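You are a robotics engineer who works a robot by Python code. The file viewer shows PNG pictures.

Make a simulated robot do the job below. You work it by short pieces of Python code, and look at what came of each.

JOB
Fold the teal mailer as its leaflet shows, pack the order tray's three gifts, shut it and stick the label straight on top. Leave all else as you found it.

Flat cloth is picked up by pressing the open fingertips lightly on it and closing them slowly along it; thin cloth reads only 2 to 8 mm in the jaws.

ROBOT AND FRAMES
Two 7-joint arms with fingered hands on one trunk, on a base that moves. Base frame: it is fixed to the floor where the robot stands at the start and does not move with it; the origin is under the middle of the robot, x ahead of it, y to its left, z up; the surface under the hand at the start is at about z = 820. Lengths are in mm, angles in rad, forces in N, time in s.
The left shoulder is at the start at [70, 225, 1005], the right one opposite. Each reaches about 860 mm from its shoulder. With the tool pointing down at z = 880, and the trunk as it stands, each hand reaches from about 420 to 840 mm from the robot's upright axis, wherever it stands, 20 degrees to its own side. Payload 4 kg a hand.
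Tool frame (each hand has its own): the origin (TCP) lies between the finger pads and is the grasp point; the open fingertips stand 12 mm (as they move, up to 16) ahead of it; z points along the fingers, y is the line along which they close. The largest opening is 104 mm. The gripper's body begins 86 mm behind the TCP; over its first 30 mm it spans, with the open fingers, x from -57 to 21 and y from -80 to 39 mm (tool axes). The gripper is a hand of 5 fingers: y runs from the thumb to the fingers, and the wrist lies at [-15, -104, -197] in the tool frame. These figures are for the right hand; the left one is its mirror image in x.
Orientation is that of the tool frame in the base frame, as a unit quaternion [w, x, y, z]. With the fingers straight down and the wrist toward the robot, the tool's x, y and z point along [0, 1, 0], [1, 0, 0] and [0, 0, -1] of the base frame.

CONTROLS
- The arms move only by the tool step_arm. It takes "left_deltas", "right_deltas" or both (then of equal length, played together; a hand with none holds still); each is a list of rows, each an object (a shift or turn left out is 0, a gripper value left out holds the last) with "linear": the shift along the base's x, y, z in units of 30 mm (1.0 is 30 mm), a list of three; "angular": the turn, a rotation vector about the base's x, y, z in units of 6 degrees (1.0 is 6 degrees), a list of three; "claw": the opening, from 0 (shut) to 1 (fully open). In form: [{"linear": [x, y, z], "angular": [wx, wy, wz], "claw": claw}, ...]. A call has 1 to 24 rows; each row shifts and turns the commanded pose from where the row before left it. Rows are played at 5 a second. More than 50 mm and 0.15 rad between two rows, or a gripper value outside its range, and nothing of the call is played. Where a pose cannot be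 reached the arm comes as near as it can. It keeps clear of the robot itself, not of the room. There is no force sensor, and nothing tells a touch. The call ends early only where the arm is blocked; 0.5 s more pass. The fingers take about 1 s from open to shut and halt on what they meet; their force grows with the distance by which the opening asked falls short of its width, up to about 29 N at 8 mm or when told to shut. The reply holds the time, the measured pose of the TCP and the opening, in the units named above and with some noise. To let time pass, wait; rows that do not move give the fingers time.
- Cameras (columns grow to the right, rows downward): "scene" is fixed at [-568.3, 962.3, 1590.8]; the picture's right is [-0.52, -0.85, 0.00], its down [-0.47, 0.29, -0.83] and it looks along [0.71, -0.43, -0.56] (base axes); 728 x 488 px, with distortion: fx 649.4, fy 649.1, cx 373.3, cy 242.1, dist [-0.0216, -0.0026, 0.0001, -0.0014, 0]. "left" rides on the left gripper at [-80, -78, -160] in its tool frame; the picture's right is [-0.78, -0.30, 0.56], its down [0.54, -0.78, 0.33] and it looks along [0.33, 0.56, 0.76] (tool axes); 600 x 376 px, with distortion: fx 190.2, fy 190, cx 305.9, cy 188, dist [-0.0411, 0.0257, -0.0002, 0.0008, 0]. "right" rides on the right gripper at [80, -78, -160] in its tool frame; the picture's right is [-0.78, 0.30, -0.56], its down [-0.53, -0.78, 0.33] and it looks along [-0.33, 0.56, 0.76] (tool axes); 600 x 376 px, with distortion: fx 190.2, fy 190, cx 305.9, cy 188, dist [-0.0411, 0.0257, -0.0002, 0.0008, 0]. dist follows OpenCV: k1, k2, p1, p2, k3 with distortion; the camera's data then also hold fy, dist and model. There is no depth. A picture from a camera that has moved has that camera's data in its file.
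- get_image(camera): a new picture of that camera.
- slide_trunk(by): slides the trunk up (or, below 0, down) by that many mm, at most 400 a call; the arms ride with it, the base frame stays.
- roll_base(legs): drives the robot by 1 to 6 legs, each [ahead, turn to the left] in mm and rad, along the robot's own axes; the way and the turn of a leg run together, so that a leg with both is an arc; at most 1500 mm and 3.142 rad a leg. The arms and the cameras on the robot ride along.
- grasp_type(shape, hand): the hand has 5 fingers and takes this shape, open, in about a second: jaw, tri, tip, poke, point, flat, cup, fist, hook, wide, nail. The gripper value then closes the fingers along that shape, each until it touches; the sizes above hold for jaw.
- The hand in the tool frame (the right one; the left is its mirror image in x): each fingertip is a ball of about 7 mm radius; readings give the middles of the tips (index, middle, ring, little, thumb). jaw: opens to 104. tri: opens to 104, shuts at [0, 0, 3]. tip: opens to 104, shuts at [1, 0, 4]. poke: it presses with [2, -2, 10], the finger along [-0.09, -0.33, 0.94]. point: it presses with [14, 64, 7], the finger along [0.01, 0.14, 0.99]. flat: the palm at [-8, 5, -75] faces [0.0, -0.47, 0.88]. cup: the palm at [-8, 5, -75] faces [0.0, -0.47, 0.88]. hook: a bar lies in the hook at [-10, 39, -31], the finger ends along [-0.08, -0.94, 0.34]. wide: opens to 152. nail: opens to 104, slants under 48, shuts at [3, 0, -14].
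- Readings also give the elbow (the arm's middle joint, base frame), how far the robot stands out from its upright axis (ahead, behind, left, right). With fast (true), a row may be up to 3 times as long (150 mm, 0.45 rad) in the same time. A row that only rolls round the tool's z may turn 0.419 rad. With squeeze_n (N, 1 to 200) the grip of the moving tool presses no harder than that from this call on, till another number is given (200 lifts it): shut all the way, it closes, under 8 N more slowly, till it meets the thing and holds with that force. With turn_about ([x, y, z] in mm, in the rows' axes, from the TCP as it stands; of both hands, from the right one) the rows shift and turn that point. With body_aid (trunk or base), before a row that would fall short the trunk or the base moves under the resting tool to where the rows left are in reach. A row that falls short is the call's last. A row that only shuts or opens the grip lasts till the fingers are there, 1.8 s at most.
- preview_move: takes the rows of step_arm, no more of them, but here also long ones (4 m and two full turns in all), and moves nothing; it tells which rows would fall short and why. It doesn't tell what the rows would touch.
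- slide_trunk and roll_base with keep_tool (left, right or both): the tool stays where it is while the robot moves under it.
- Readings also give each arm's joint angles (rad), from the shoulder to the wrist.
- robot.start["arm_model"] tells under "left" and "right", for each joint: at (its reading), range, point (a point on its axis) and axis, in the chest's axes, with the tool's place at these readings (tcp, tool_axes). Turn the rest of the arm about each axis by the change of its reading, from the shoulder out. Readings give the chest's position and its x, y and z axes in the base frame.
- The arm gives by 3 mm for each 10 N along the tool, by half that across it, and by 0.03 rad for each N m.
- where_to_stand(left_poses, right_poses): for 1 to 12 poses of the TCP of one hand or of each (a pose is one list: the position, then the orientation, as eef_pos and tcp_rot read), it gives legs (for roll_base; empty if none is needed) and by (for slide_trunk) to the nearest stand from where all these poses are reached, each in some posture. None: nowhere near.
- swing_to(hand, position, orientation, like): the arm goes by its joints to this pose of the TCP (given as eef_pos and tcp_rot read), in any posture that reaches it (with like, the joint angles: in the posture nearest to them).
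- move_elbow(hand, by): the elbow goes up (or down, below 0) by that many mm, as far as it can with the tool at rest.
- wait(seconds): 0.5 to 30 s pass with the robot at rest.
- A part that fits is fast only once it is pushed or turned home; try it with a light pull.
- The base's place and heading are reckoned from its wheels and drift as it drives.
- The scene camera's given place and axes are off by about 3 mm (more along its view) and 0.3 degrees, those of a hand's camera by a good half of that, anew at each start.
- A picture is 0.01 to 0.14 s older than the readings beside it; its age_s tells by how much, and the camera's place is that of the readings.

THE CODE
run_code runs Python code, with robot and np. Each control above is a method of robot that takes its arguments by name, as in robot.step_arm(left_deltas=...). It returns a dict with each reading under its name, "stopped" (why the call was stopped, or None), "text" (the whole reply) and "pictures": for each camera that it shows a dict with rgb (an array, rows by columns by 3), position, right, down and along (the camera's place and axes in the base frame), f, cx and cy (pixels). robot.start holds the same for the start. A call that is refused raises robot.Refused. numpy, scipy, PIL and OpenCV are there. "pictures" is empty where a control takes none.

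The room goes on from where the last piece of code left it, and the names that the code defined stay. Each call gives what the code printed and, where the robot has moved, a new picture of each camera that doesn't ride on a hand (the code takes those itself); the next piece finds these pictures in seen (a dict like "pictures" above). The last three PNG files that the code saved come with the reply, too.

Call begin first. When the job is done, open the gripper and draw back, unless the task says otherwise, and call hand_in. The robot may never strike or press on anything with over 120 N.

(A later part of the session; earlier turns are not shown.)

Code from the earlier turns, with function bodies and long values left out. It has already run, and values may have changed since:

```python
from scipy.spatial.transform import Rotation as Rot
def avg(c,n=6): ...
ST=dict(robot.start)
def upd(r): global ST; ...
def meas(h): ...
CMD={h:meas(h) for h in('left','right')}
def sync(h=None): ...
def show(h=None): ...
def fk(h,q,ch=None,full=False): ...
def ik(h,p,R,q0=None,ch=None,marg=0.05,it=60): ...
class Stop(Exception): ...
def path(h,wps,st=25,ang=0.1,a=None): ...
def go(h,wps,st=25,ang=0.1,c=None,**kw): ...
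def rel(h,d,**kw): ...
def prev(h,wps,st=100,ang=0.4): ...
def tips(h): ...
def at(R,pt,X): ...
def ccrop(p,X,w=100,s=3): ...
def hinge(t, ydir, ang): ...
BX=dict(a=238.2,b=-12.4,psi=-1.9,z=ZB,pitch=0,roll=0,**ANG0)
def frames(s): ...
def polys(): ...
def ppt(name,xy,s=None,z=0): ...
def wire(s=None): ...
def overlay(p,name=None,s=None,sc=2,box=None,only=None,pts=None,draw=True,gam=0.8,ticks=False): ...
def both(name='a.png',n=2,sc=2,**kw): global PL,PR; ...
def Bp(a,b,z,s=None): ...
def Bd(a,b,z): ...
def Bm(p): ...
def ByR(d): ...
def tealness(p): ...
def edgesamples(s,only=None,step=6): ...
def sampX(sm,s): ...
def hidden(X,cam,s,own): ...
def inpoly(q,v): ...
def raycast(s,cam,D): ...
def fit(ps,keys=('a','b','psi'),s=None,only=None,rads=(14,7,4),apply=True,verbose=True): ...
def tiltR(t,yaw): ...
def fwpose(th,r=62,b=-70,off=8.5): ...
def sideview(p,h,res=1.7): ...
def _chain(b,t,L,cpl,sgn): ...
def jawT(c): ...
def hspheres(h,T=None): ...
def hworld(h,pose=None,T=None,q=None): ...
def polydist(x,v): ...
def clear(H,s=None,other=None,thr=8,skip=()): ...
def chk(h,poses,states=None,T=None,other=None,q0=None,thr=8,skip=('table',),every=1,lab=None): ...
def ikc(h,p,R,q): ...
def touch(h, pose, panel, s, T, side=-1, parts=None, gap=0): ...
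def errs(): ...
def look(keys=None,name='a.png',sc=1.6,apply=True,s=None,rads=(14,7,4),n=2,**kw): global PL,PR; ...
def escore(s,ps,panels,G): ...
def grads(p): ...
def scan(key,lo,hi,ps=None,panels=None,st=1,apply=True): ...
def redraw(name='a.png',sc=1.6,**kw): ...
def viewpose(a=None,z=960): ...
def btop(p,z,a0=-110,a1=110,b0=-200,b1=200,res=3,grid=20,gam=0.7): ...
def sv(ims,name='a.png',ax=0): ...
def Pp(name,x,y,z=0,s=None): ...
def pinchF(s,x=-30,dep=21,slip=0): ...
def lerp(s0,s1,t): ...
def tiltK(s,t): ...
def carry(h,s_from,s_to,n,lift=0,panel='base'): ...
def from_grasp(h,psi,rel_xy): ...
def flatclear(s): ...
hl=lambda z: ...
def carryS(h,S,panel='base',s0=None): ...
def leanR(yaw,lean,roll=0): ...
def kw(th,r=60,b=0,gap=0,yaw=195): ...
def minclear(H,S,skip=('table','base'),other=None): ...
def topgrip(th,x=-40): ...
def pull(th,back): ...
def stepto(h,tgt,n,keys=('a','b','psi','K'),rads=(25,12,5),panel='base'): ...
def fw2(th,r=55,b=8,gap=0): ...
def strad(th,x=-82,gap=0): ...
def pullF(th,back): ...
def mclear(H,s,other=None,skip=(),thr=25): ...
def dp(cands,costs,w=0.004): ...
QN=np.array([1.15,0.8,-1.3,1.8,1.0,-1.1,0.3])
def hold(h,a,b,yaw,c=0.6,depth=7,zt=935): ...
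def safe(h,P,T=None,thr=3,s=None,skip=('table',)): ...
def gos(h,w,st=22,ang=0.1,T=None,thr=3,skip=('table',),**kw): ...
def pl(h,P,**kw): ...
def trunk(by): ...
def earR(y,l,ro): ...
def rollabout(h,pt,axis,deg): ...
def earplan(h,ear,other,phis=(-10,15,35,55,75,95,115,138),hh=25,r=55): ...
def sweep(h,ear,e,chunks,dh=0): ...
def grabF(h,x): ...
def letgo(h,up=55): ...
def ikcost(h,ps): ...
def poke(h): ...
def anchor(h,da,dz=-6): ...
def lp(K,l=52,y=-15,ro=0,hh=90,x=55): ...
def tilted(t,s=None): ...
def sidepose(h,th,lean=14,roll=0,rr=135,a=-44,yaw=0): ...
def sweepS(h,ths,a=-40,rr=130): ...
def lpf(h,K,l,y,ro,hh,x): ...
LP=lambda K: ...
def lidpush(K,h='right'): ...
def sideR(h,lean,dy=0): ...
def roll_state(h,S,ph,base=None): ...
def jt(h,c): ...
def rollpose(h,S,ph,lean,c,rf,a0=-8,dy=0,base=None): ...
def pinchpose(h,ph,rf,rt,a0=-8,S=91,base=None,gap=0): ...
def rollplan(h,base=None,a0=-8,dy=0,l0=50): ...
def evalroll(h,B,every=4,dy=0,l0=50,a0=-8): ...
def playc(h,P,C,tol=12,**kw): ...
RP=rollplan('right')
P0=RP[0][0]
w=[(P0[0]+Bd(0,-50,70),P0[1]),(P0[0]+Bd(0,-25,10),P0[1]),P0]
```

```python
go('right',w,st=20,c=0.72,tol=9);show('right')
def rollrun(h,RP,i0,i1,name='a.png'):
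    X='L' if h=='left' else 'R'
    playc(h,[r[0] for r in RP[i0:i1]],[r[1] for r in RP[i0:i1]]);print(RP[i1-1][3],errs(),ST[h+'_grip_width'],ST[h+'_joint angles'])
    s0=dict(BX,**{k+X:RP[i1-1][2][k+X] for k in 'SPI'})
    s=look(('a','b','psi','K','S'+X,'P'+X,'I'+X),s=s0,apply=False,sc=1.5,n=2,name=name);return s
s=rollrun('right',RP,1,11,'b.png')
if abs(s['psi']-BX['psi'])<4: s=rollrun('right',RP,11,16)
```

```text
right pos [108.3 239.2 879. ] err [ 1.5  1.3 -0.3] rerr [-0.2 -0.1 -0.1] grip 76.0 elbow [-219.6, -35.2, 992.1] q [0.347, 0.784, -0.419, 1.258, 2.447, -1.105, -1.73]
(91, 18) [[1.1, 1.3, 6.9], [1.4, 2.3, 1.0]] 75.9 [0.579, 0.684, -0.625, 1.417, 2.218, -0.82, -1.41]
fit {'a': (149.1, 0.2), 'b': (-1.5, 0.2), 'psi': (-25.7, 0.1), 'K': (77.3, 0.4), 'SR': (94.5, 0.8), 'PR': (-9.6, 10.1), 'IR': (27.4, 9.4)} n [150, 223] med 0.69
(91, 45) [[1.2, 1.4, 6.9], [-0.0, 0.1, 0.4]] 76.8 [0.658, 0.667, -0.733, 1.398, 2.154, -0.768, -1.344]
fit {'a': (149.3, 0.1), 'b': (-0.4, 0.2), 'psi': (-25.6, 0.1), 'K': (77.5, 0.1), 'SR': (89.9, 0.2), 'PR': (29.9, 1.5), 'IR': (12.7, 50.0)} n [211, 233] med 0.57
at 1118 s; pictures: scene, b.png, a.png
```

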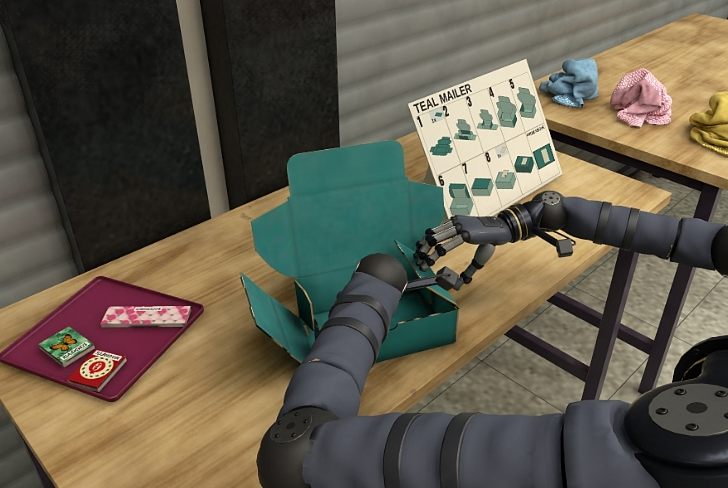

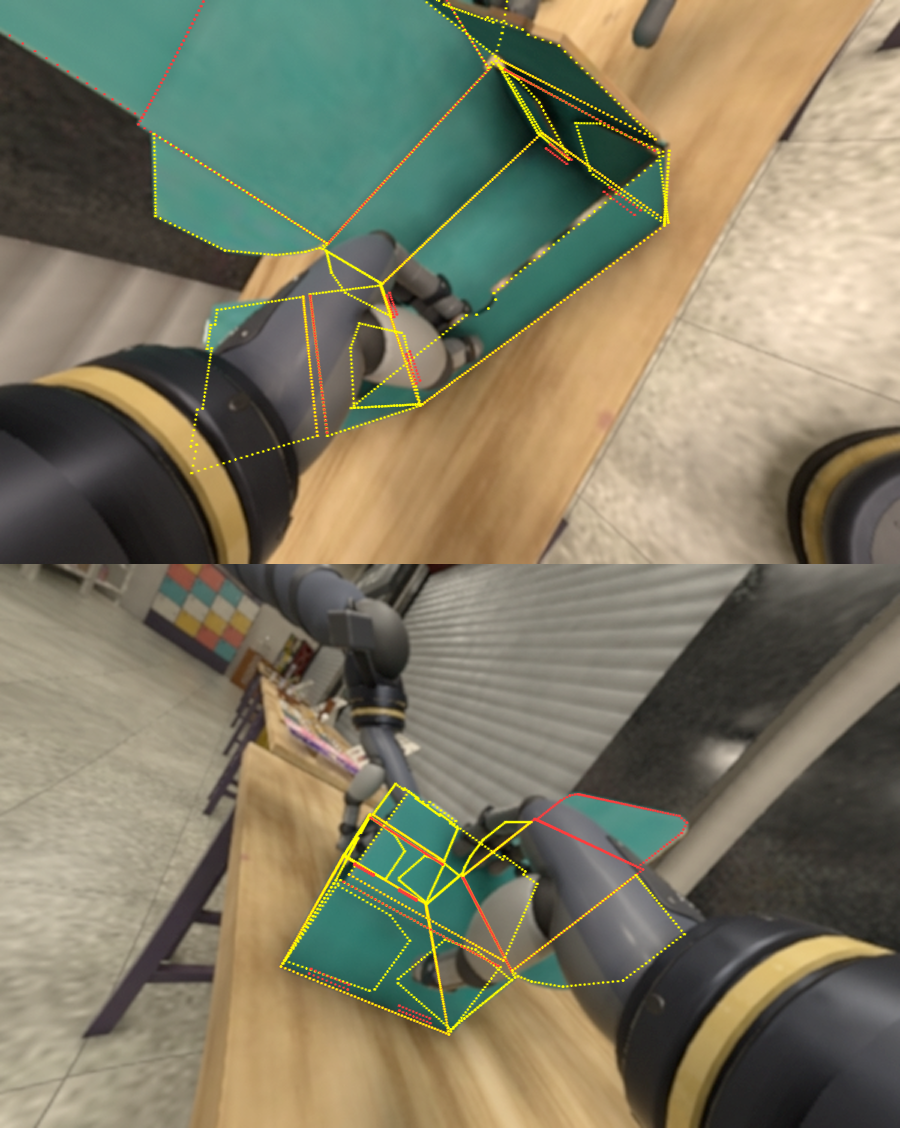

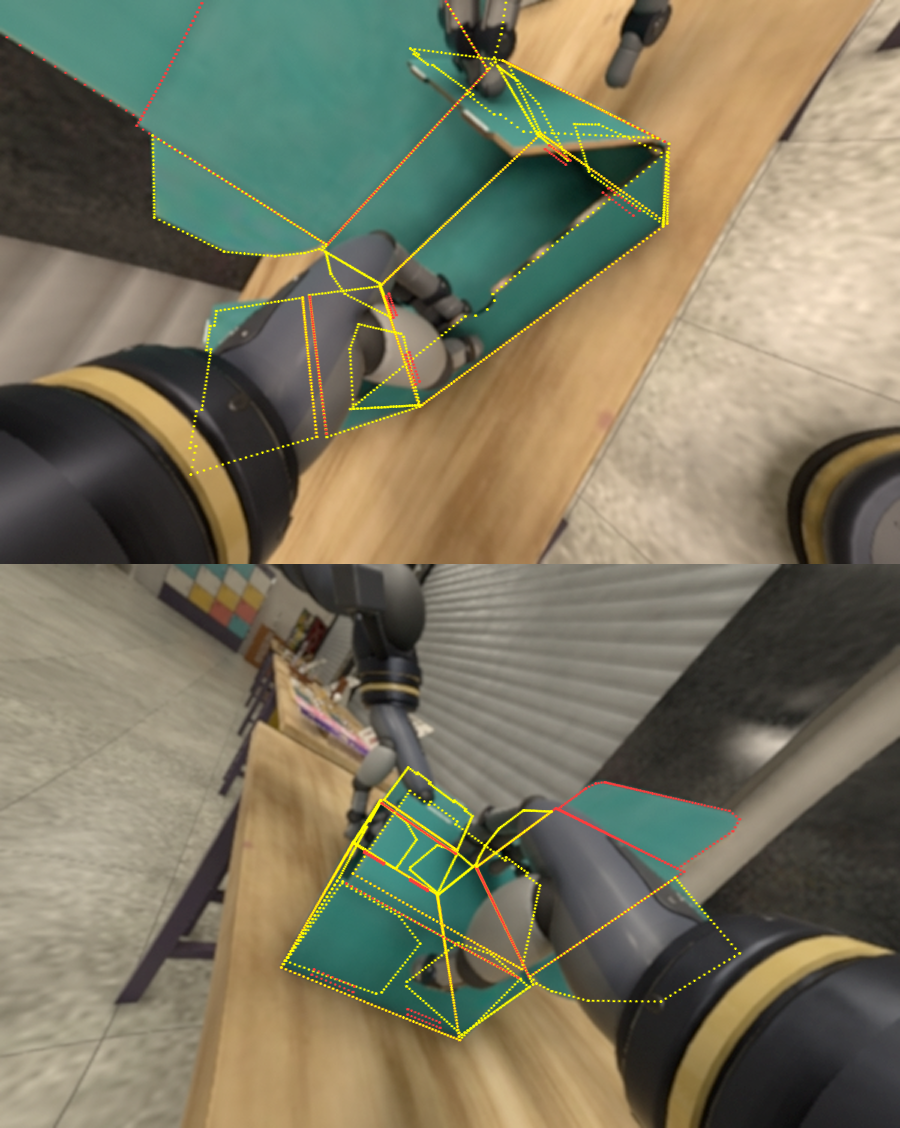

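```python
s=rollrun('right',RP,16,22,'b.png')
s=rollrun('right',RP,22,26)
```

```text
(91, 75) [[1.1, 1.4, 6.9], [-0.0, -2.0, 2.7]] 72.6 [0.75, 0.658, -0.86, 1.391, 2.005, -0.723, -1.182]
fit {'a': (149.0, 0.1), 'b': (-1.8, 0.1), 'psi': (-25.4, 0.1), 'K': (77.8, 0.1), 'SR': (91.3, 0.2), 'PR': (28.3, 1.5), 'IR': (35.2, 50.0)} n [205, 254] med 0.4
(91, 99) [[2.2, 0.9, 6.5], [0.6, 1.4, 0.4]] 55.7 [0.918, 0.646, -1.047, 1.389, 1.773, -0.752, -0.885]
fit {'a': (150.0, 0.1), 'b': (1.4, 0.1), 'psi': (-24.3, 0.1), 'K': (78.4, 0.2), 'SR': (91.2, 0.2), 'PR': (67.5, 50.0), 'IR': (46.5, 50.0)} n [168, 271] med 0.37
at 1122 s; pictures: scene, b.png, a.png
```

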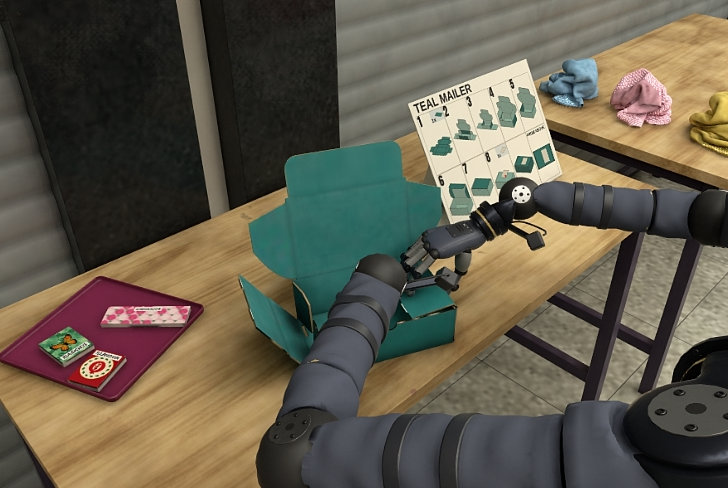

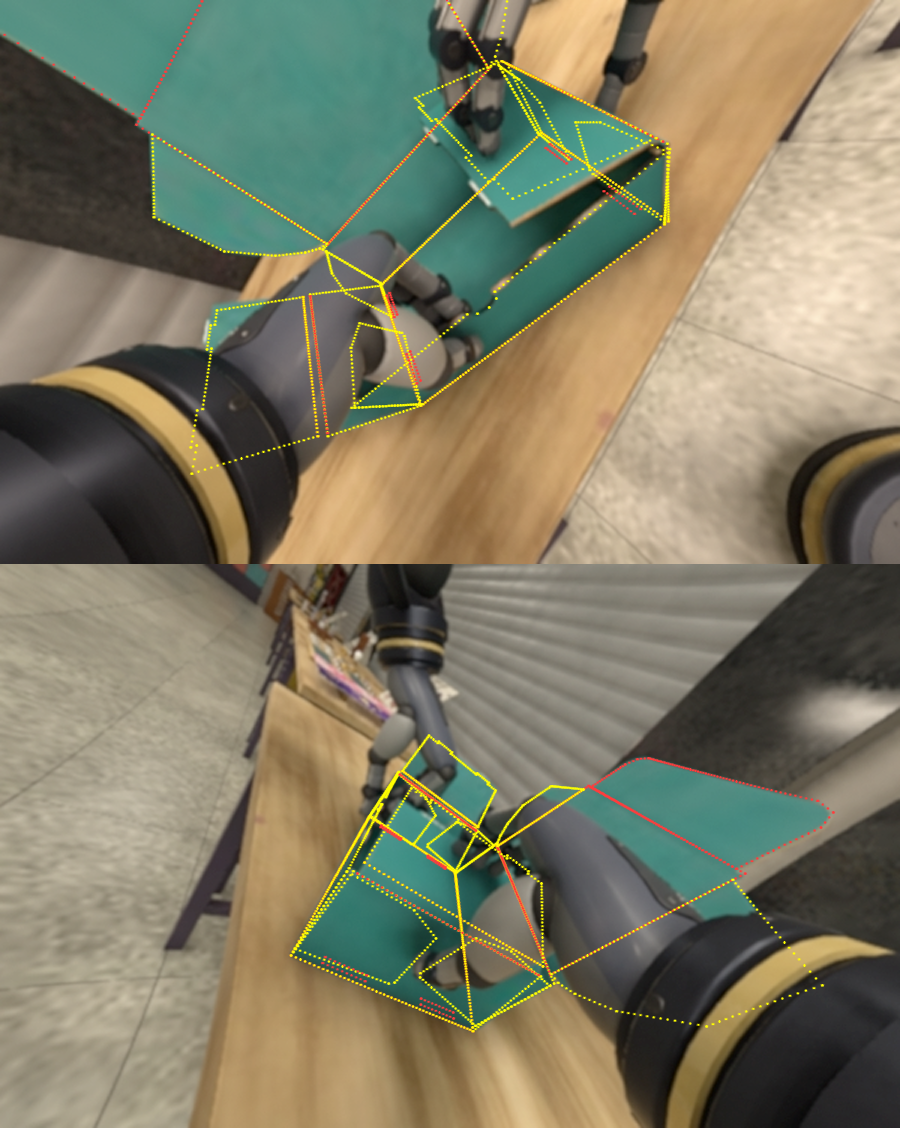

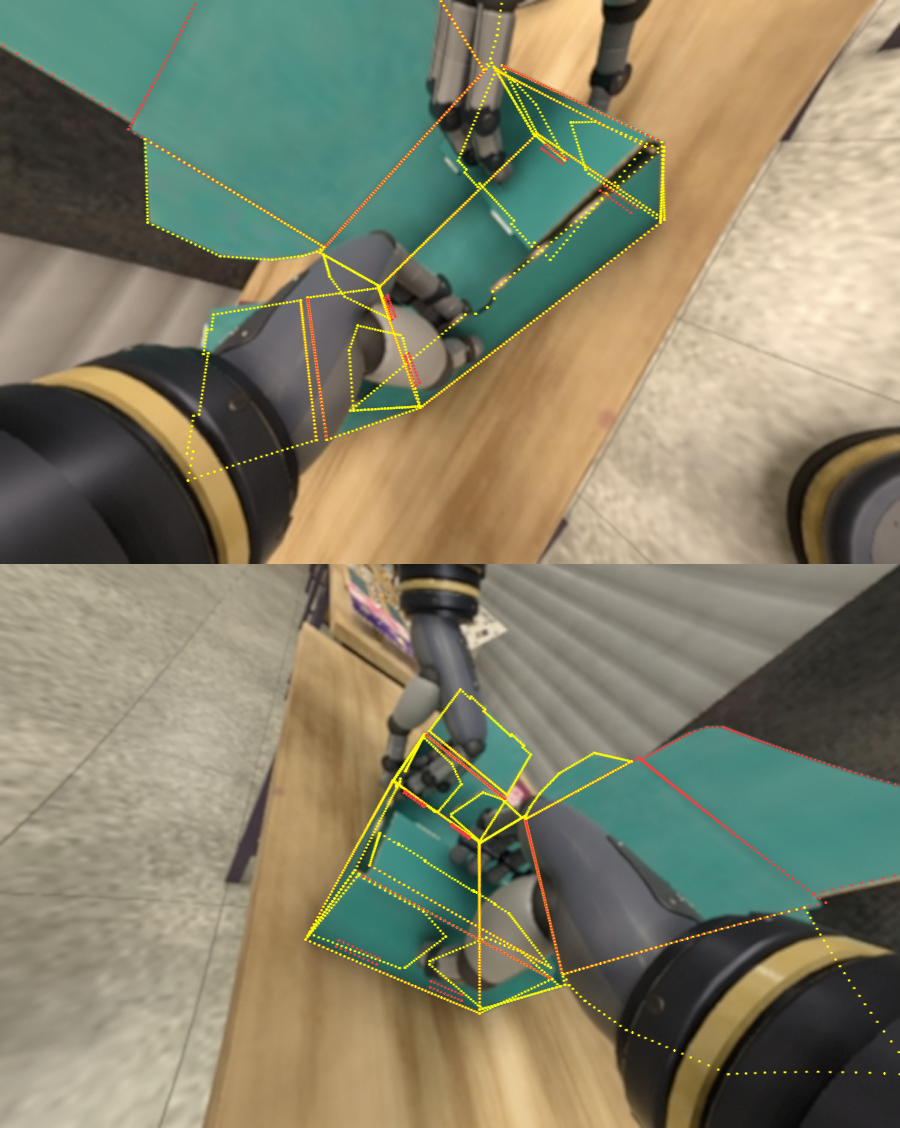

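```python
BX.update(a=s['a'],b=s['b'],psi=s['psi'],K=s['K'])
def pinchplan(h,phs,a0=-8,gap=3):
    out=[]
    for ph in phs:
        rt=np.interp(ph,[80,90,105,120,135,150,165,180],[55,55,52,48,42,35,29,25])
        l,c=pinchpose(h,ph,52,rt,a0,gap=gap)
        ps,s=rollpose(h,91,ph,l,c,52,a0);out.append((ps,c,s,(91,ph)))
    return out
RP2=pinchplan('right',[108,117,125,133,141])
print([round(r[1],2) for r in RP2])
s=rollrun('right',RP2,0,5);print(Bm(tips('right')).round(1))
```

```text
[np.float64(0.55), np.float64(0.52), np.float64(0.49), np.float64(0.45), np.float64(0.41)]
STOP None 16.5 time_s: 1123.2
left_eef_pos: [108.6, 540.9, 872.1]
left_tcp_rot: [-0.004, 0.818, 0.576, -0.002]
left_grip_width: 0.1
left_shape: jaw
left_fingertips: [[-6.3, 3.4, 4.1], [11.3, 2.5, 3.6], [26.8, 0.0, -0.5], [42.5, 1.1, -13.2], [-0.5, -8.9, 3.4]]
left_joint angles: [1.148, 0.517, -1.395, 1.559, 0.862, -0.979, 0.6]
left_elbow: [-201.2, 805.6, 1086.8]
right_eef_pos: [148.6, 408.1, 881.6]
right_tcp_rot
Traceback (most recent call last):
  File "code145", line 11, in <module>
    s=rollrun('right',RP2,0,5);print(Bm(tips('right')).round(1))
  File "code143", line 4, in rollrun
    playc(h,[r[0] for r in RP[i0:i1]],[r[1] for r in RP[i0:i1]]);print(RP[i1-1][3],errs(),ST[h+'_grip_width'],ST[h+'_joint angles'])
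    ~~~~~^^^^^^^^^^^^^^^^^^^^^^^^^^^^^^^^^^^^^^^^^^^^^^^^^^^^^^^
  File "code142", line 11, in playc
    print('STOP',r['stopped'],round(e,1),r['text'][:400]);sync(h);raise Stop()
                                                                  ^^^^^^^^^^^^
Stop
at 1123 s; pictures: scene
```

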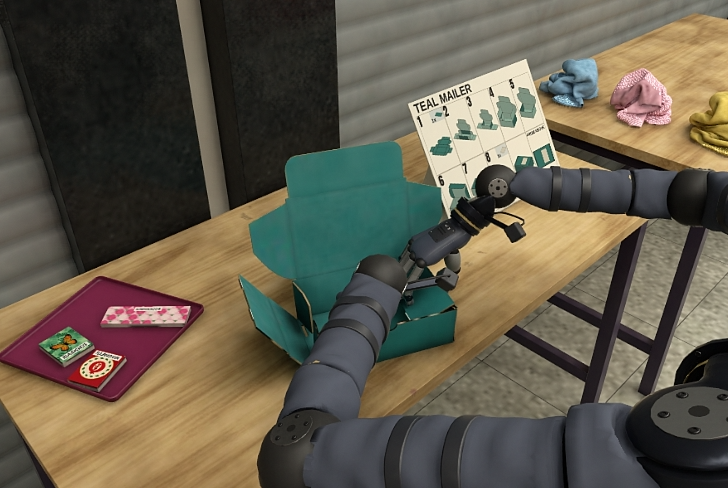

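```python
print(ST['text'][400:]);print(errs())
print([ (Bm(r[0][0]).round(1),r[3]) for r in RP2],Bm(meas('right')[0]).round(1));print(Bm(tips('right')).round(1))
PL=avg('left',3);PR=avg('right',3)
sv([ccrop(PL,Bp(0,-90,880),w=130,s=3.5),ccrop(PR,Bp(0,-90,880),w=130,s=3.5)])
```

```text
: [0.013, 0.097, 0.994, 0.048]
right_grip_width: 54.6
right_shape: jaw
right_fingertips: [[5.4, 34.8, 2.8], [-10.6, 38.2, 3.4], [-28.0, 32.0, 0.2], [-43.4, 32.9, -12.6], [-0.1, -32.5, 2.5]]
right_joint angles: [1.1, 0.569, -1.225, 1.318, 1.592, -0.906, -0.663]
right_elbow: [-77.6, 58.1, 1083.1]
right joints allow a turn about the tool's z of: [3.316, -1.047]
trunk travel left (down, up): [-704.0, 236.0]
robot x, y, heading: [-469.0, 377.7, 0.184]
stands out: [679.0, 270.0, 443.0, 464.0]
chest position: [-474.5, 380.2, 1207.6]
chest axes: [[0.9831, 0.1833, 0.0029], [-0.1833, 0.9831, -0.0006], [-0.0029, 0.0001, 1.0]]
[[1.2, 1.1, 5.6], [0.0, 0.0, 0.0]]
[(array([-10.5, -97.3, 887. ]), (91, 108)), (array([-10.5, -97.9, 881.6]), (91, 117)), (array([-10.5, -99. , 876.5]), (91, 125)), (array([ -10.5, -100.6,  871.6]), (91, 133)), (array([ -10.5, -102.7,  866.6]), (91, 141))] [ -8.8 -96.  881.6]
[[ -14.4  -61.1  882.1]
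 [   1.6  -57.6  882.1]
 [  19.   -64.   885. ]
 [  34.2  -64.3  898.1]
 [  -8.5 -128.1  875.9]]
at 1123 s; pictures: a.png
```

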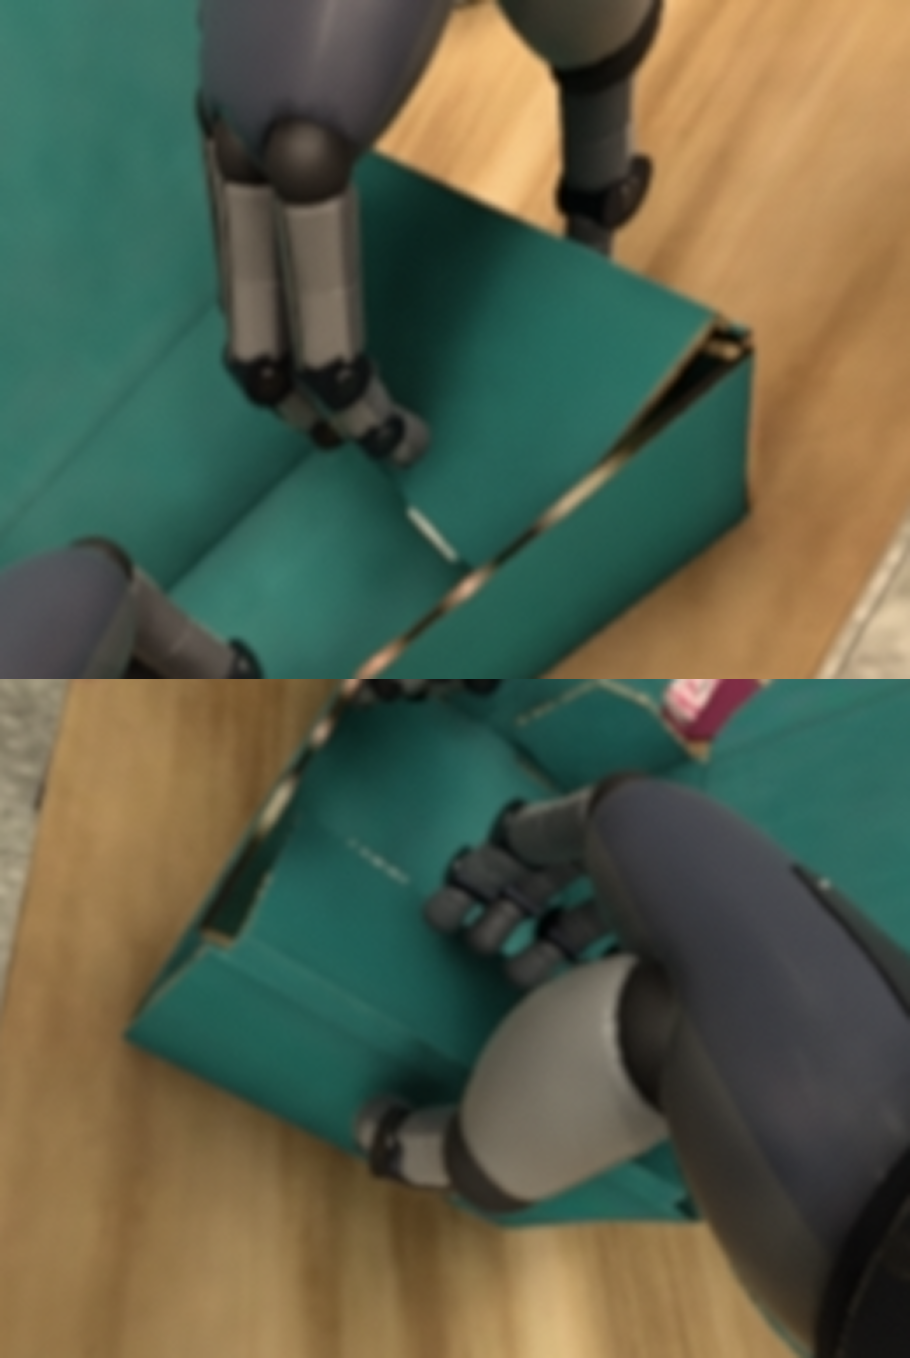

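```python
CMD['right']=RP2[-1][0];print(errs())
RB=pinchplan('right',[130,120,110,102])
playc('right',[r[0] for r in RB],[r[1] for r in RB],tol=15);upd(robot.wait(seconds=0.5));print(errs(),ST['right_grip_width'])
s=look(('a','b','psi','K','SR'),s=dict(BX,SR=91,PR=54,IR=48),apply=False,sc=1.5);BX.update(s)
scan('IR',20,90,panels=['IR']);scan('F',80,100,panels=['F','FL']);redraw(sc=1.5)
```

```text
[[1.2, 1.1, 5.6], [4.3, 5.4, 15.0]]
[[0.9, 1.5, 6.1], [1.1, 1.6, 1.3]] 59.4
fit {'a': (150.5, 0.1), 'b': (0.0, 0.1), 'psi': (-24.2, 0.1), 'K': (79.0, 0.2), 'SR': (90.0, 0.2)} n [174, 247] med 0.32
scan IR [(48.0, 3.78), (42.0, 3.32), (57.0, 2.44)]
scan F [(87.0, 5.67)]
at 1125 s; pictures: scene, a.png
```

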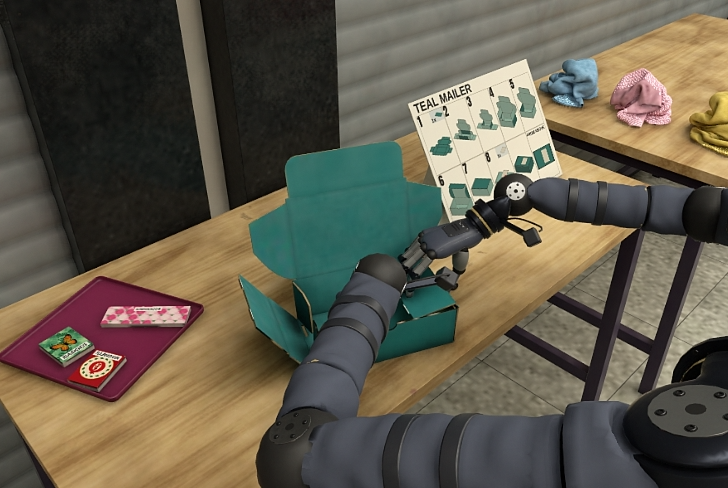

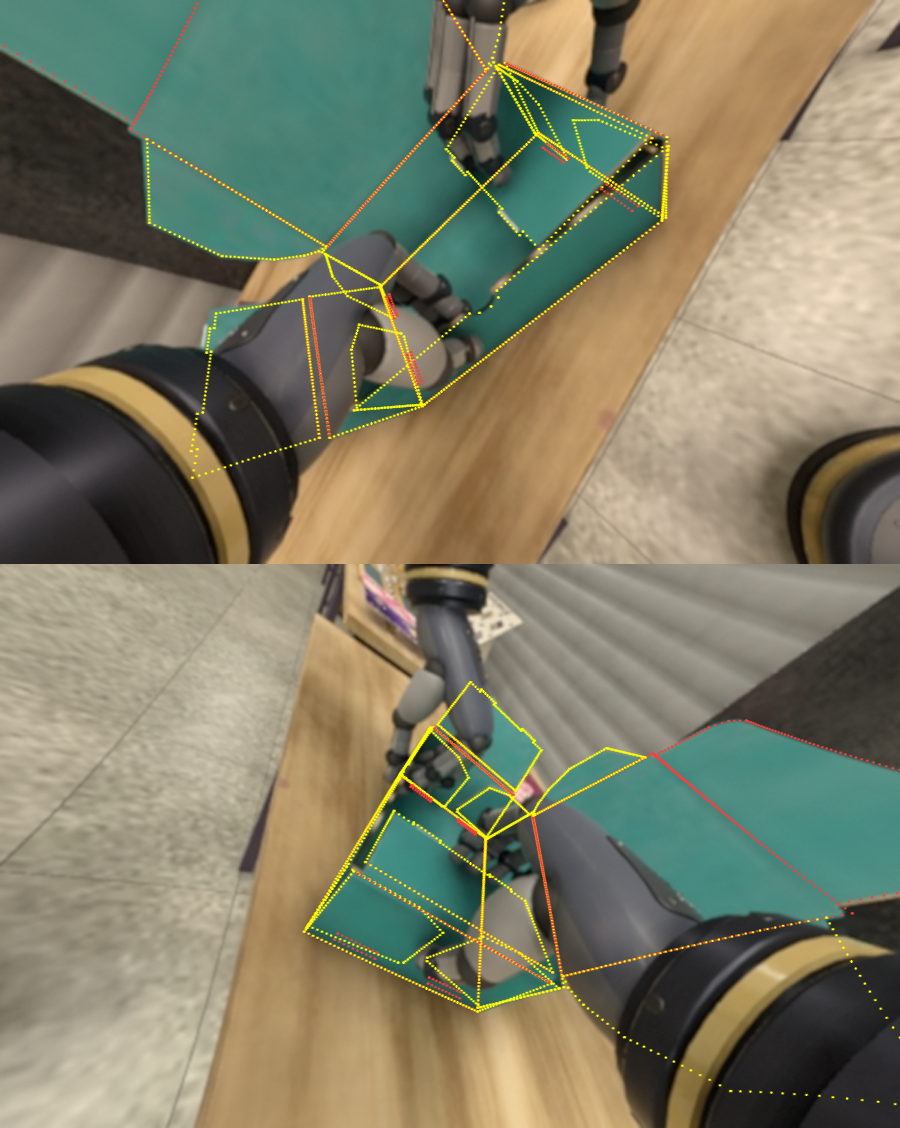

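```python
HR=hworld('right')
print(Bm(Pp('DL',108,25,-9.5)),Bm(Pp('DR',-108,25,-9.5)))
def dustpose(h,K,L,lean=15,yaw=0,c=0.6,x=108,y=18):
    g=1 if h=='left' else -1;D='DL' if g>0 else 'DR'
    s=dict(BX,K=K,LID=L);T=jt(h,c);ps=at(leanR(yaw,lean),T[0],Pp(D,g*x,y,-8.3,s))
    return touch(h,ps,D,s,jawT(c),side=-1,parts=[p+q for p in 'IMRL' for q in 'pmt']),s
for lean in (0,15,30):
  for yaw in (0,15):
    print(lean,yaw)
    for K,L in ((73,-2),(80,-2),(90,4)):
        ps,s=dustpose('left',K,L,lean,yaw);s['K']=max(K,79)
        print('   ',K,Bm(ps[0]).round(),round(ikcost('left',ps),1),{k:round(v) for k,v in clear(hworld('left',ps,jawT(.6)),s,HR,thr=10).items()})
print(clear(hworld('right',RP2[-1][0],jawT(.4)),dict(BX,K=90,LID=5,PR=75,IR=66),thr=25))
```

```text
[ 125.1  135.  1000.9] [ 125.1 -135.  1000.9]
0 0
    73 [104. 134. 999.] 109.6 {}
    80 [  82.  134. 1006.] 0.0 {'It-DL': 0, 'Rt-DL': 0, 'Mt-DL': 0, 'Lt-DL': 1, 'Im-DL': 4, 'Mm-DL': 6, 'Ip-DL': 6, 'Rm-DL': 6, 'Ip-LID': 9}
    90 [  39.  134. 1012.] 0.0 {'It-DL': 0, 'Mt-DL': 0, 'Rt-DL': 1, 'Lt-DL': 4, 'Im-DL': 9, 'Mm-DL': 10}
0 15
    73 [118. 124. 994.] 113.7 {'palm-T': 4}
    80 [  95.  124. 1003.] 0.0 {'Lt-DL': 0, 'Rt-DL': 5, 'Lm-DL': 8, 'palm-T': 8, 'Mt-DL': 9}
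    90 [  46.  124. 1012.] 0.0 {'Rt-DL': 0, 'Lt-DL': 0, 'Mt-DL': 3, 'palm-T': 5, 'It-DL': 8, 'Rm-DL': 9}
15 0
    73 [112. 134. 987.] 0.0 {'Ip-LID': 9, 'Ip-DL': 10}
    80 [ 86. 134. 995.] 0.0 {'Im-DL': 0, 'Lt-DL': 0, 'Ip-DL': 2, 'Rt-DL': 3, 'Mm-DL': 4, 'It-DL': 4, 'Mt-DL': 4, 'Rm-DL': 5, 'Mp-DL': 7, 'Ip-LID': 8, 'Lm-DL': 8, 'Im-LID': 9}
    90 [  39.  134. 1002.] 0.0 {'It-DL': 0, 'Rt-DL': 0, 'Mt-DL': 0, 'Lt-DL': 1, 'Im-DL': 4, 'Mm-DL': 6, 'Ip-DL': 6, 'Rm-DL': 6, 'Ip-LID': 9}
15 15
    73 [123. 124. 983.] 0.0 {'palm-T': 2, 'palm-LID': 4, 'Ip-T': 6, 'Ip-LID': 7}
    80 [ 99. 124. 992.] 0.0 {'Lt-DL': 0, 'Lm-DL': 5, 'Ip-LID': 6, 'Ip-DL': 8, 'Rt-DL': 8, 'Rm-DL': 9, 'Ip-T': 9, 'palm-T': 10}
    90 [  49.  124. 1002.] 0.0 {'Lt-DL': 0, 'Rt-DL': 2, 'palm-T': 4, 'Mt-DL': 6, 'Ip-T': 6, 'Rm-DL': 8}
30 0
    73 [149. 134. 965.] 0.8 {'Tm-DL': -7, 'Tt-DL': -7, 'palm-DL': -4, 'palm-LID': 5, 'Ip-DL': 7}
    80 [102. 134. 983.] 0.1 {'Ip-DL': -1, 'Im-DL': 2, 'Mp-DL': 6, 'Ip-LID': 7, 'Lm-DL': 7, 'Lt-DL': 7, 'Mm-DL': 8, 'Rm-DL': 10}
    90 [ 45. 134. 992.] 0.0 {'Im-DL': 0, 'Lt-DL': 0, 'Ip-DL': 2, 'Mm-DL': 3, 'It-DL': 3, 'Rt-DL': 3, 'Mt-DL': 3, 'Rm-DL': 5, 'Mp-DL': 7, 'Ip-LID': 8, 'Im-LID': 9, 'Lm-DL': 9}
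30 15
    73 [162. 125. 961.] 0.2 {'palm-LID': -12, 'palm-DL': -12, 'Tm-LID': -11, 'Tm-DL': -9, 'palm-T': -5, 'Tp-LID': -4, 'Tp-DL': -4, 'Tt-LID': 3, 'Tt-DL': 3, 'Lp-DL': 9}
    80 [108. 125. 982.] 0.0 {'Ip-DL': -1, 'Lt-DL': 0, 'Ip-LID': 1, 'Lm-DL': 1, 'Mp-DL': 4, 'Rm-DL': 7, 'Ip-T': 7, 'Mm-DL': 8, 'Im-DL': 8, 'Rp-DL': 9}
    90 [ 57. 125. 993.] 0.0 {'Lt-DL': 0, 'Ip-LID': 3, 'Ip-T': 5, 'Rt-DL': 6, 'Ip-DL': 7, 'palm-T': 7, 'Lm-DL': 8, 'Rm-DL': 8}
{'Tt-SR': 0, 'It-IR': 0, 'Mt-IR': 0, 'Rt-IR': 3, 'Tt-FR': 6, 'Tm-SR': 11, 'Lt-IR': 11, 'Tm-PR': 13, 'Mm-IR': 14, 'Im-IR': 14, 'Tp-SR': 15, 'Tp-PR': 15, 'Tm-FR': 16, 'Rm-IR': 17, 'Tt-KR': 18, 'Tp-IR': 19, 'Tm-IR': 20, 'Tt-PR': 21, 'wrist-DR': 22, 'Lm-IR': 23, 'Tp-FR': 25}
at 1125 s; pictures: none, as the robot has not moved
```

```python
rel('left',[0,0,6],st=3,tol=14)
letgo('left')
DP=lambda K,L:dustpose('left',K,L,12,0,0.6,108,22)[0]
P0=DP(75,-2.5);up=P0[0]-P0[1][:,2]*60
p=CMD['left'][0]
gos('left',[p+Bd(0,20,90),(up+Bd(-70,0,0),P0[1]),(up,P0[1])],c=0.6,T=jawT(.6))
s=look(('a','b','psi','K','LID'),sc=1.3,name='b.png')
P0=DP(BX['K']-4,BX['LID'])
gos('left',[P0],T=jawT(.6),thr=2,st=15)
pl('left',[DP(K,L) for K,L in zip(np.linspace(BX['K']-3,88,8),np.linspace(BX['LID'],2,8))]);print(errs())
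s=look(('a','b','psi','K','LID','DL'),s=dict(BX,K=88,LID=1),sc=1.5,apply=False)
```

```text
fit {'a': (152.2, 0.1), 'b': (4.9, 0.2), 'psi': (-24.2, 0.1), 'K': (80.0, 0.4), 'LID': (-3.6, 0.7)} n [98, 304] med 0.54
[[-1.0, 0.4, -0.4], [0.6, 1.0, 0.7]]
fit {'a': (151.0, 0.1), 'b': (5.0, 0.2), 'psi': (-24.3, 0.1), 'K': (88.8, 0.8), 'LID': (2.2, 1.1), 'DL': (1.9, 0.8)} n [85, 321] med 0.48
at 1136 s; pictures: scene, b.png, a.png
```

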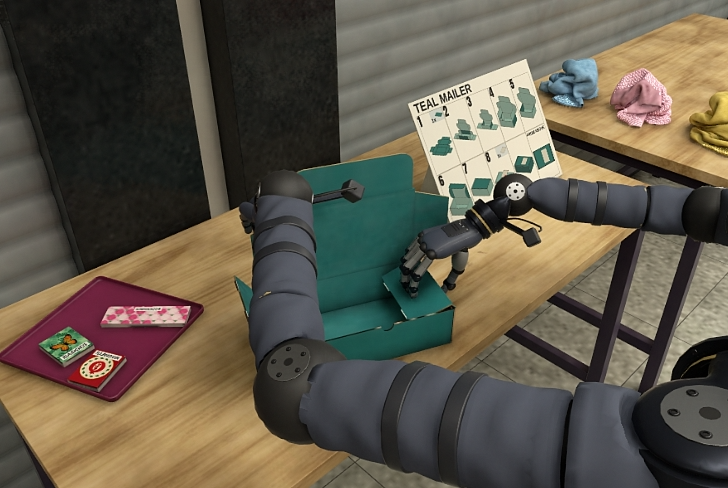

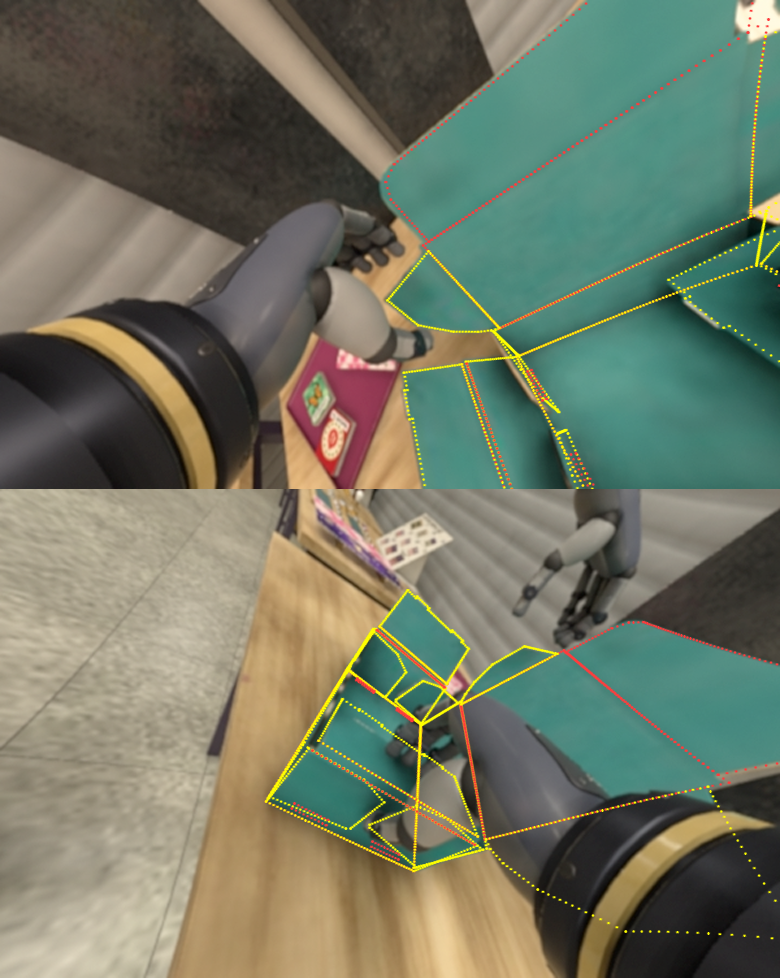

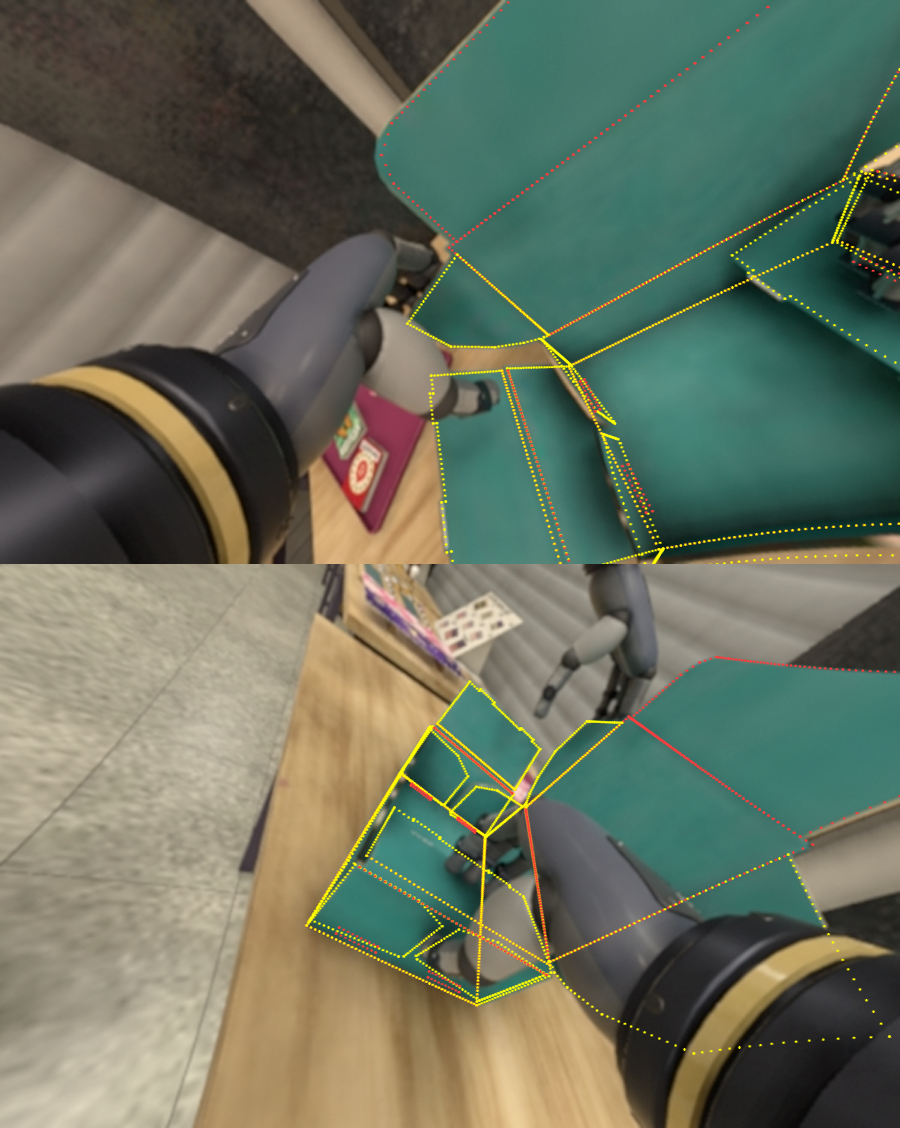

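```python
Bfit=dict(s);BX.update(a=150.5,b=0.5,psi=-24.2,K=89,LID=2)
def pinchrun(h,phs,gap=3,lim=4.5):
    for ph in phs:
        r=pinchplan(h,[ph],gap=gap)[0]
        playc(h,[r[0]],[r[1]],tol=20);e=errs()[0 if h=='left' else 1]
        print(ph,round(r[1]*104),ST[h+'_grip_width'],e,np.array(ST[h+'_fingertips'])[:,1].tolist())
        if e[2]>lim: print('resist');return False
    return True
ok=pinchrun('right',[110,118,126,134,142])
s=look(('a','b','psi','K','SR'),s=dict(Bfit,PR=75,IR=67),sc=1.5,apply=False)
```

```text
110 57 52.7 [1.5, 1.1, -0.6] [34.4, 33.9, 30.8, 31.4, -36.6]
118 54 52.1 [2.5, 0.3, -0.5] [34.4, 34.4, 32.6, 34.6, -32.4]
126 50 49.5 [2.3, 0.6, 0.5] [32.1, 32.6, 31.7, 33.5, -31.9]
134 46 45.4 [0.8, 1.1, 0.5] [30.1, 30.9, 30.3, 32.0, -29.0]
142 42 40.8 [0.2, -0.0, 0.5] [27.4, 29.3, 25.6, 27.4, -25.0]
fit {'a': (151.3, 0.2), 'b': (5.5, 0.2), 'psi': (-24.2, 0.1), 'K': (88.8, 0.1), 'SR': (86.7, 0.6)} n [86, 232] med 0.6
at 1140 s; pictures: scene, a.png
```

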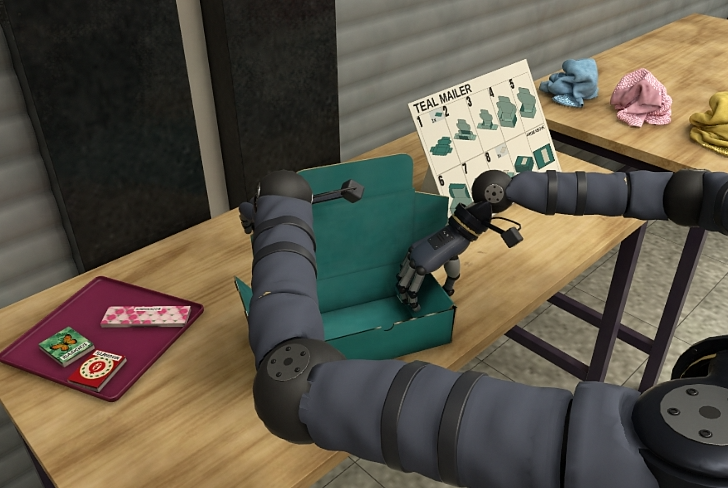

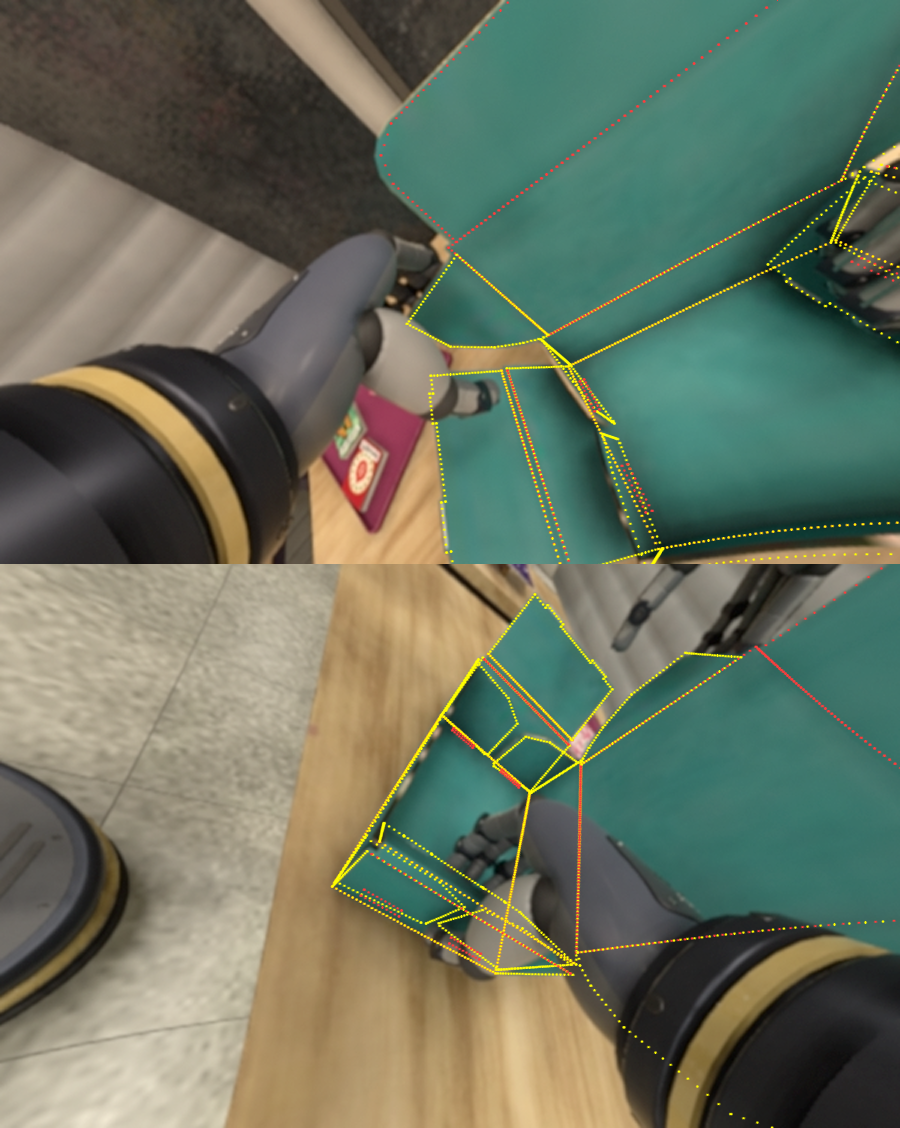

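```python
BX.update(a=151.2,b=4,psi=-24.2)
ok=pinchrun('right',[149,156,162,168],gap=1)
s=look(('a','b','psi','K','SR'),s=dict(Bfit,PR=88,IR=80),sc=1.5,apply=False);print(Bm(tips('right')).round(1))
```

```text
149 35 36.2 [2.1, 1.1, -0.6] [24.8, 25.8, 22.6, 24.4, -22.5]
156 30 28.6 [1.0, 1.3, -0.4] [20.3, 22.5, 22.9, 20.5, -16.6]
162 25 24.4 [1.4, 0.7, 0.3] [17.7, 19.5, 22.9, 17.3, -15.1]
168 20 16.1 [0.2, 1.3, -0.1] [15.3, 16.2, 22.9, 13.7, -14.0]
fit {'a': (150.4, 0.1), 'b': (9.8, 0.2), 'psi': (-23.5, 0.1), 'K': (88.1, 0.2), 'SR': (91.7, 0.4)} n [72, 230] med 0.55
[[ -16.3  -95.2  848.7]
 [   0.1  -94.3  849. ]
 [  17.6  -87.5  852.2]
 [  31.9  -96.3  864.7]
 [ -10.9 -124.4  850.9]]
at 1144 s; pictures: scene, a.png
```

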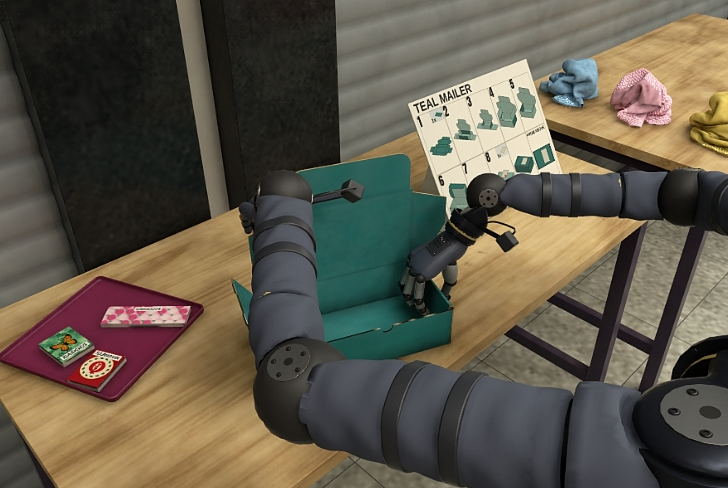

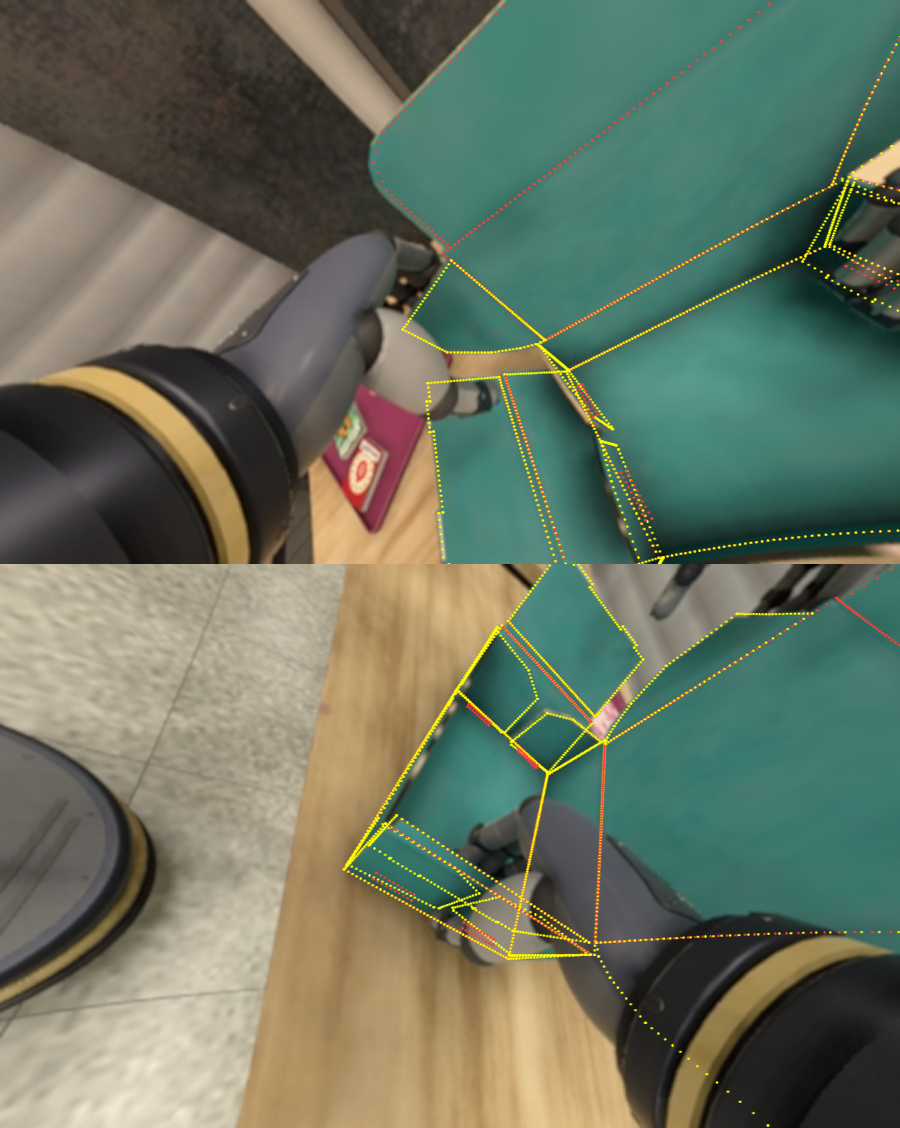

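```python
BX.update(a=s['a'],b=s['b'],psi=s['psi'])
r=pinchplan('right',[180],gap=0)[0]
print(Bm(CMD['right'][0]),Bm(r[0][0]))
playc('right',[r[0],r[0],r[0]],[0.08,0.0,0.0],tol=15);upd(robot.wait(seconds=1));print(errs(),ST['right_grip_width'],ST['right_fingertips'])
s=look(('a','b','psi','K','SR'),s=dict(BX,SR=90,PR=90,IR=90),sc=1.5,apply=False);print(Bm(tips('right')).round(1))
```

```text
[  -8.8 -116.4  853.4] [ -10.5 -116.4  850.1]
[[-1.2, 0.6, -0.4], [1.9, 1.1, 0.4]] 10.3 [[13.3, 10.5, 2.8], [-10.7, 10.4, 1.9], [-26.7, 12.6, -0.4], [-41.5, 10.7, -11.6], [4.1, -7.1, 0.5]]
fit {'a': (147.9, 0.2), 'b': (14.3, 0.2), 'psi': (-24.1, 0.1), 'K': (88.6, 0.2), 'SR': (92.2, 0.5)} n [65, 218] med 0.67
[[ -22.5 -104.2  847.2]
 [   1.5 -104.4  848.2]
 [  17.5 -102.1  850.4]
 [  32.2 -103.6  861.8]
 [ -13.4 -121.7  850.3]]
at 1146 s; pictures: scene, a.png
```

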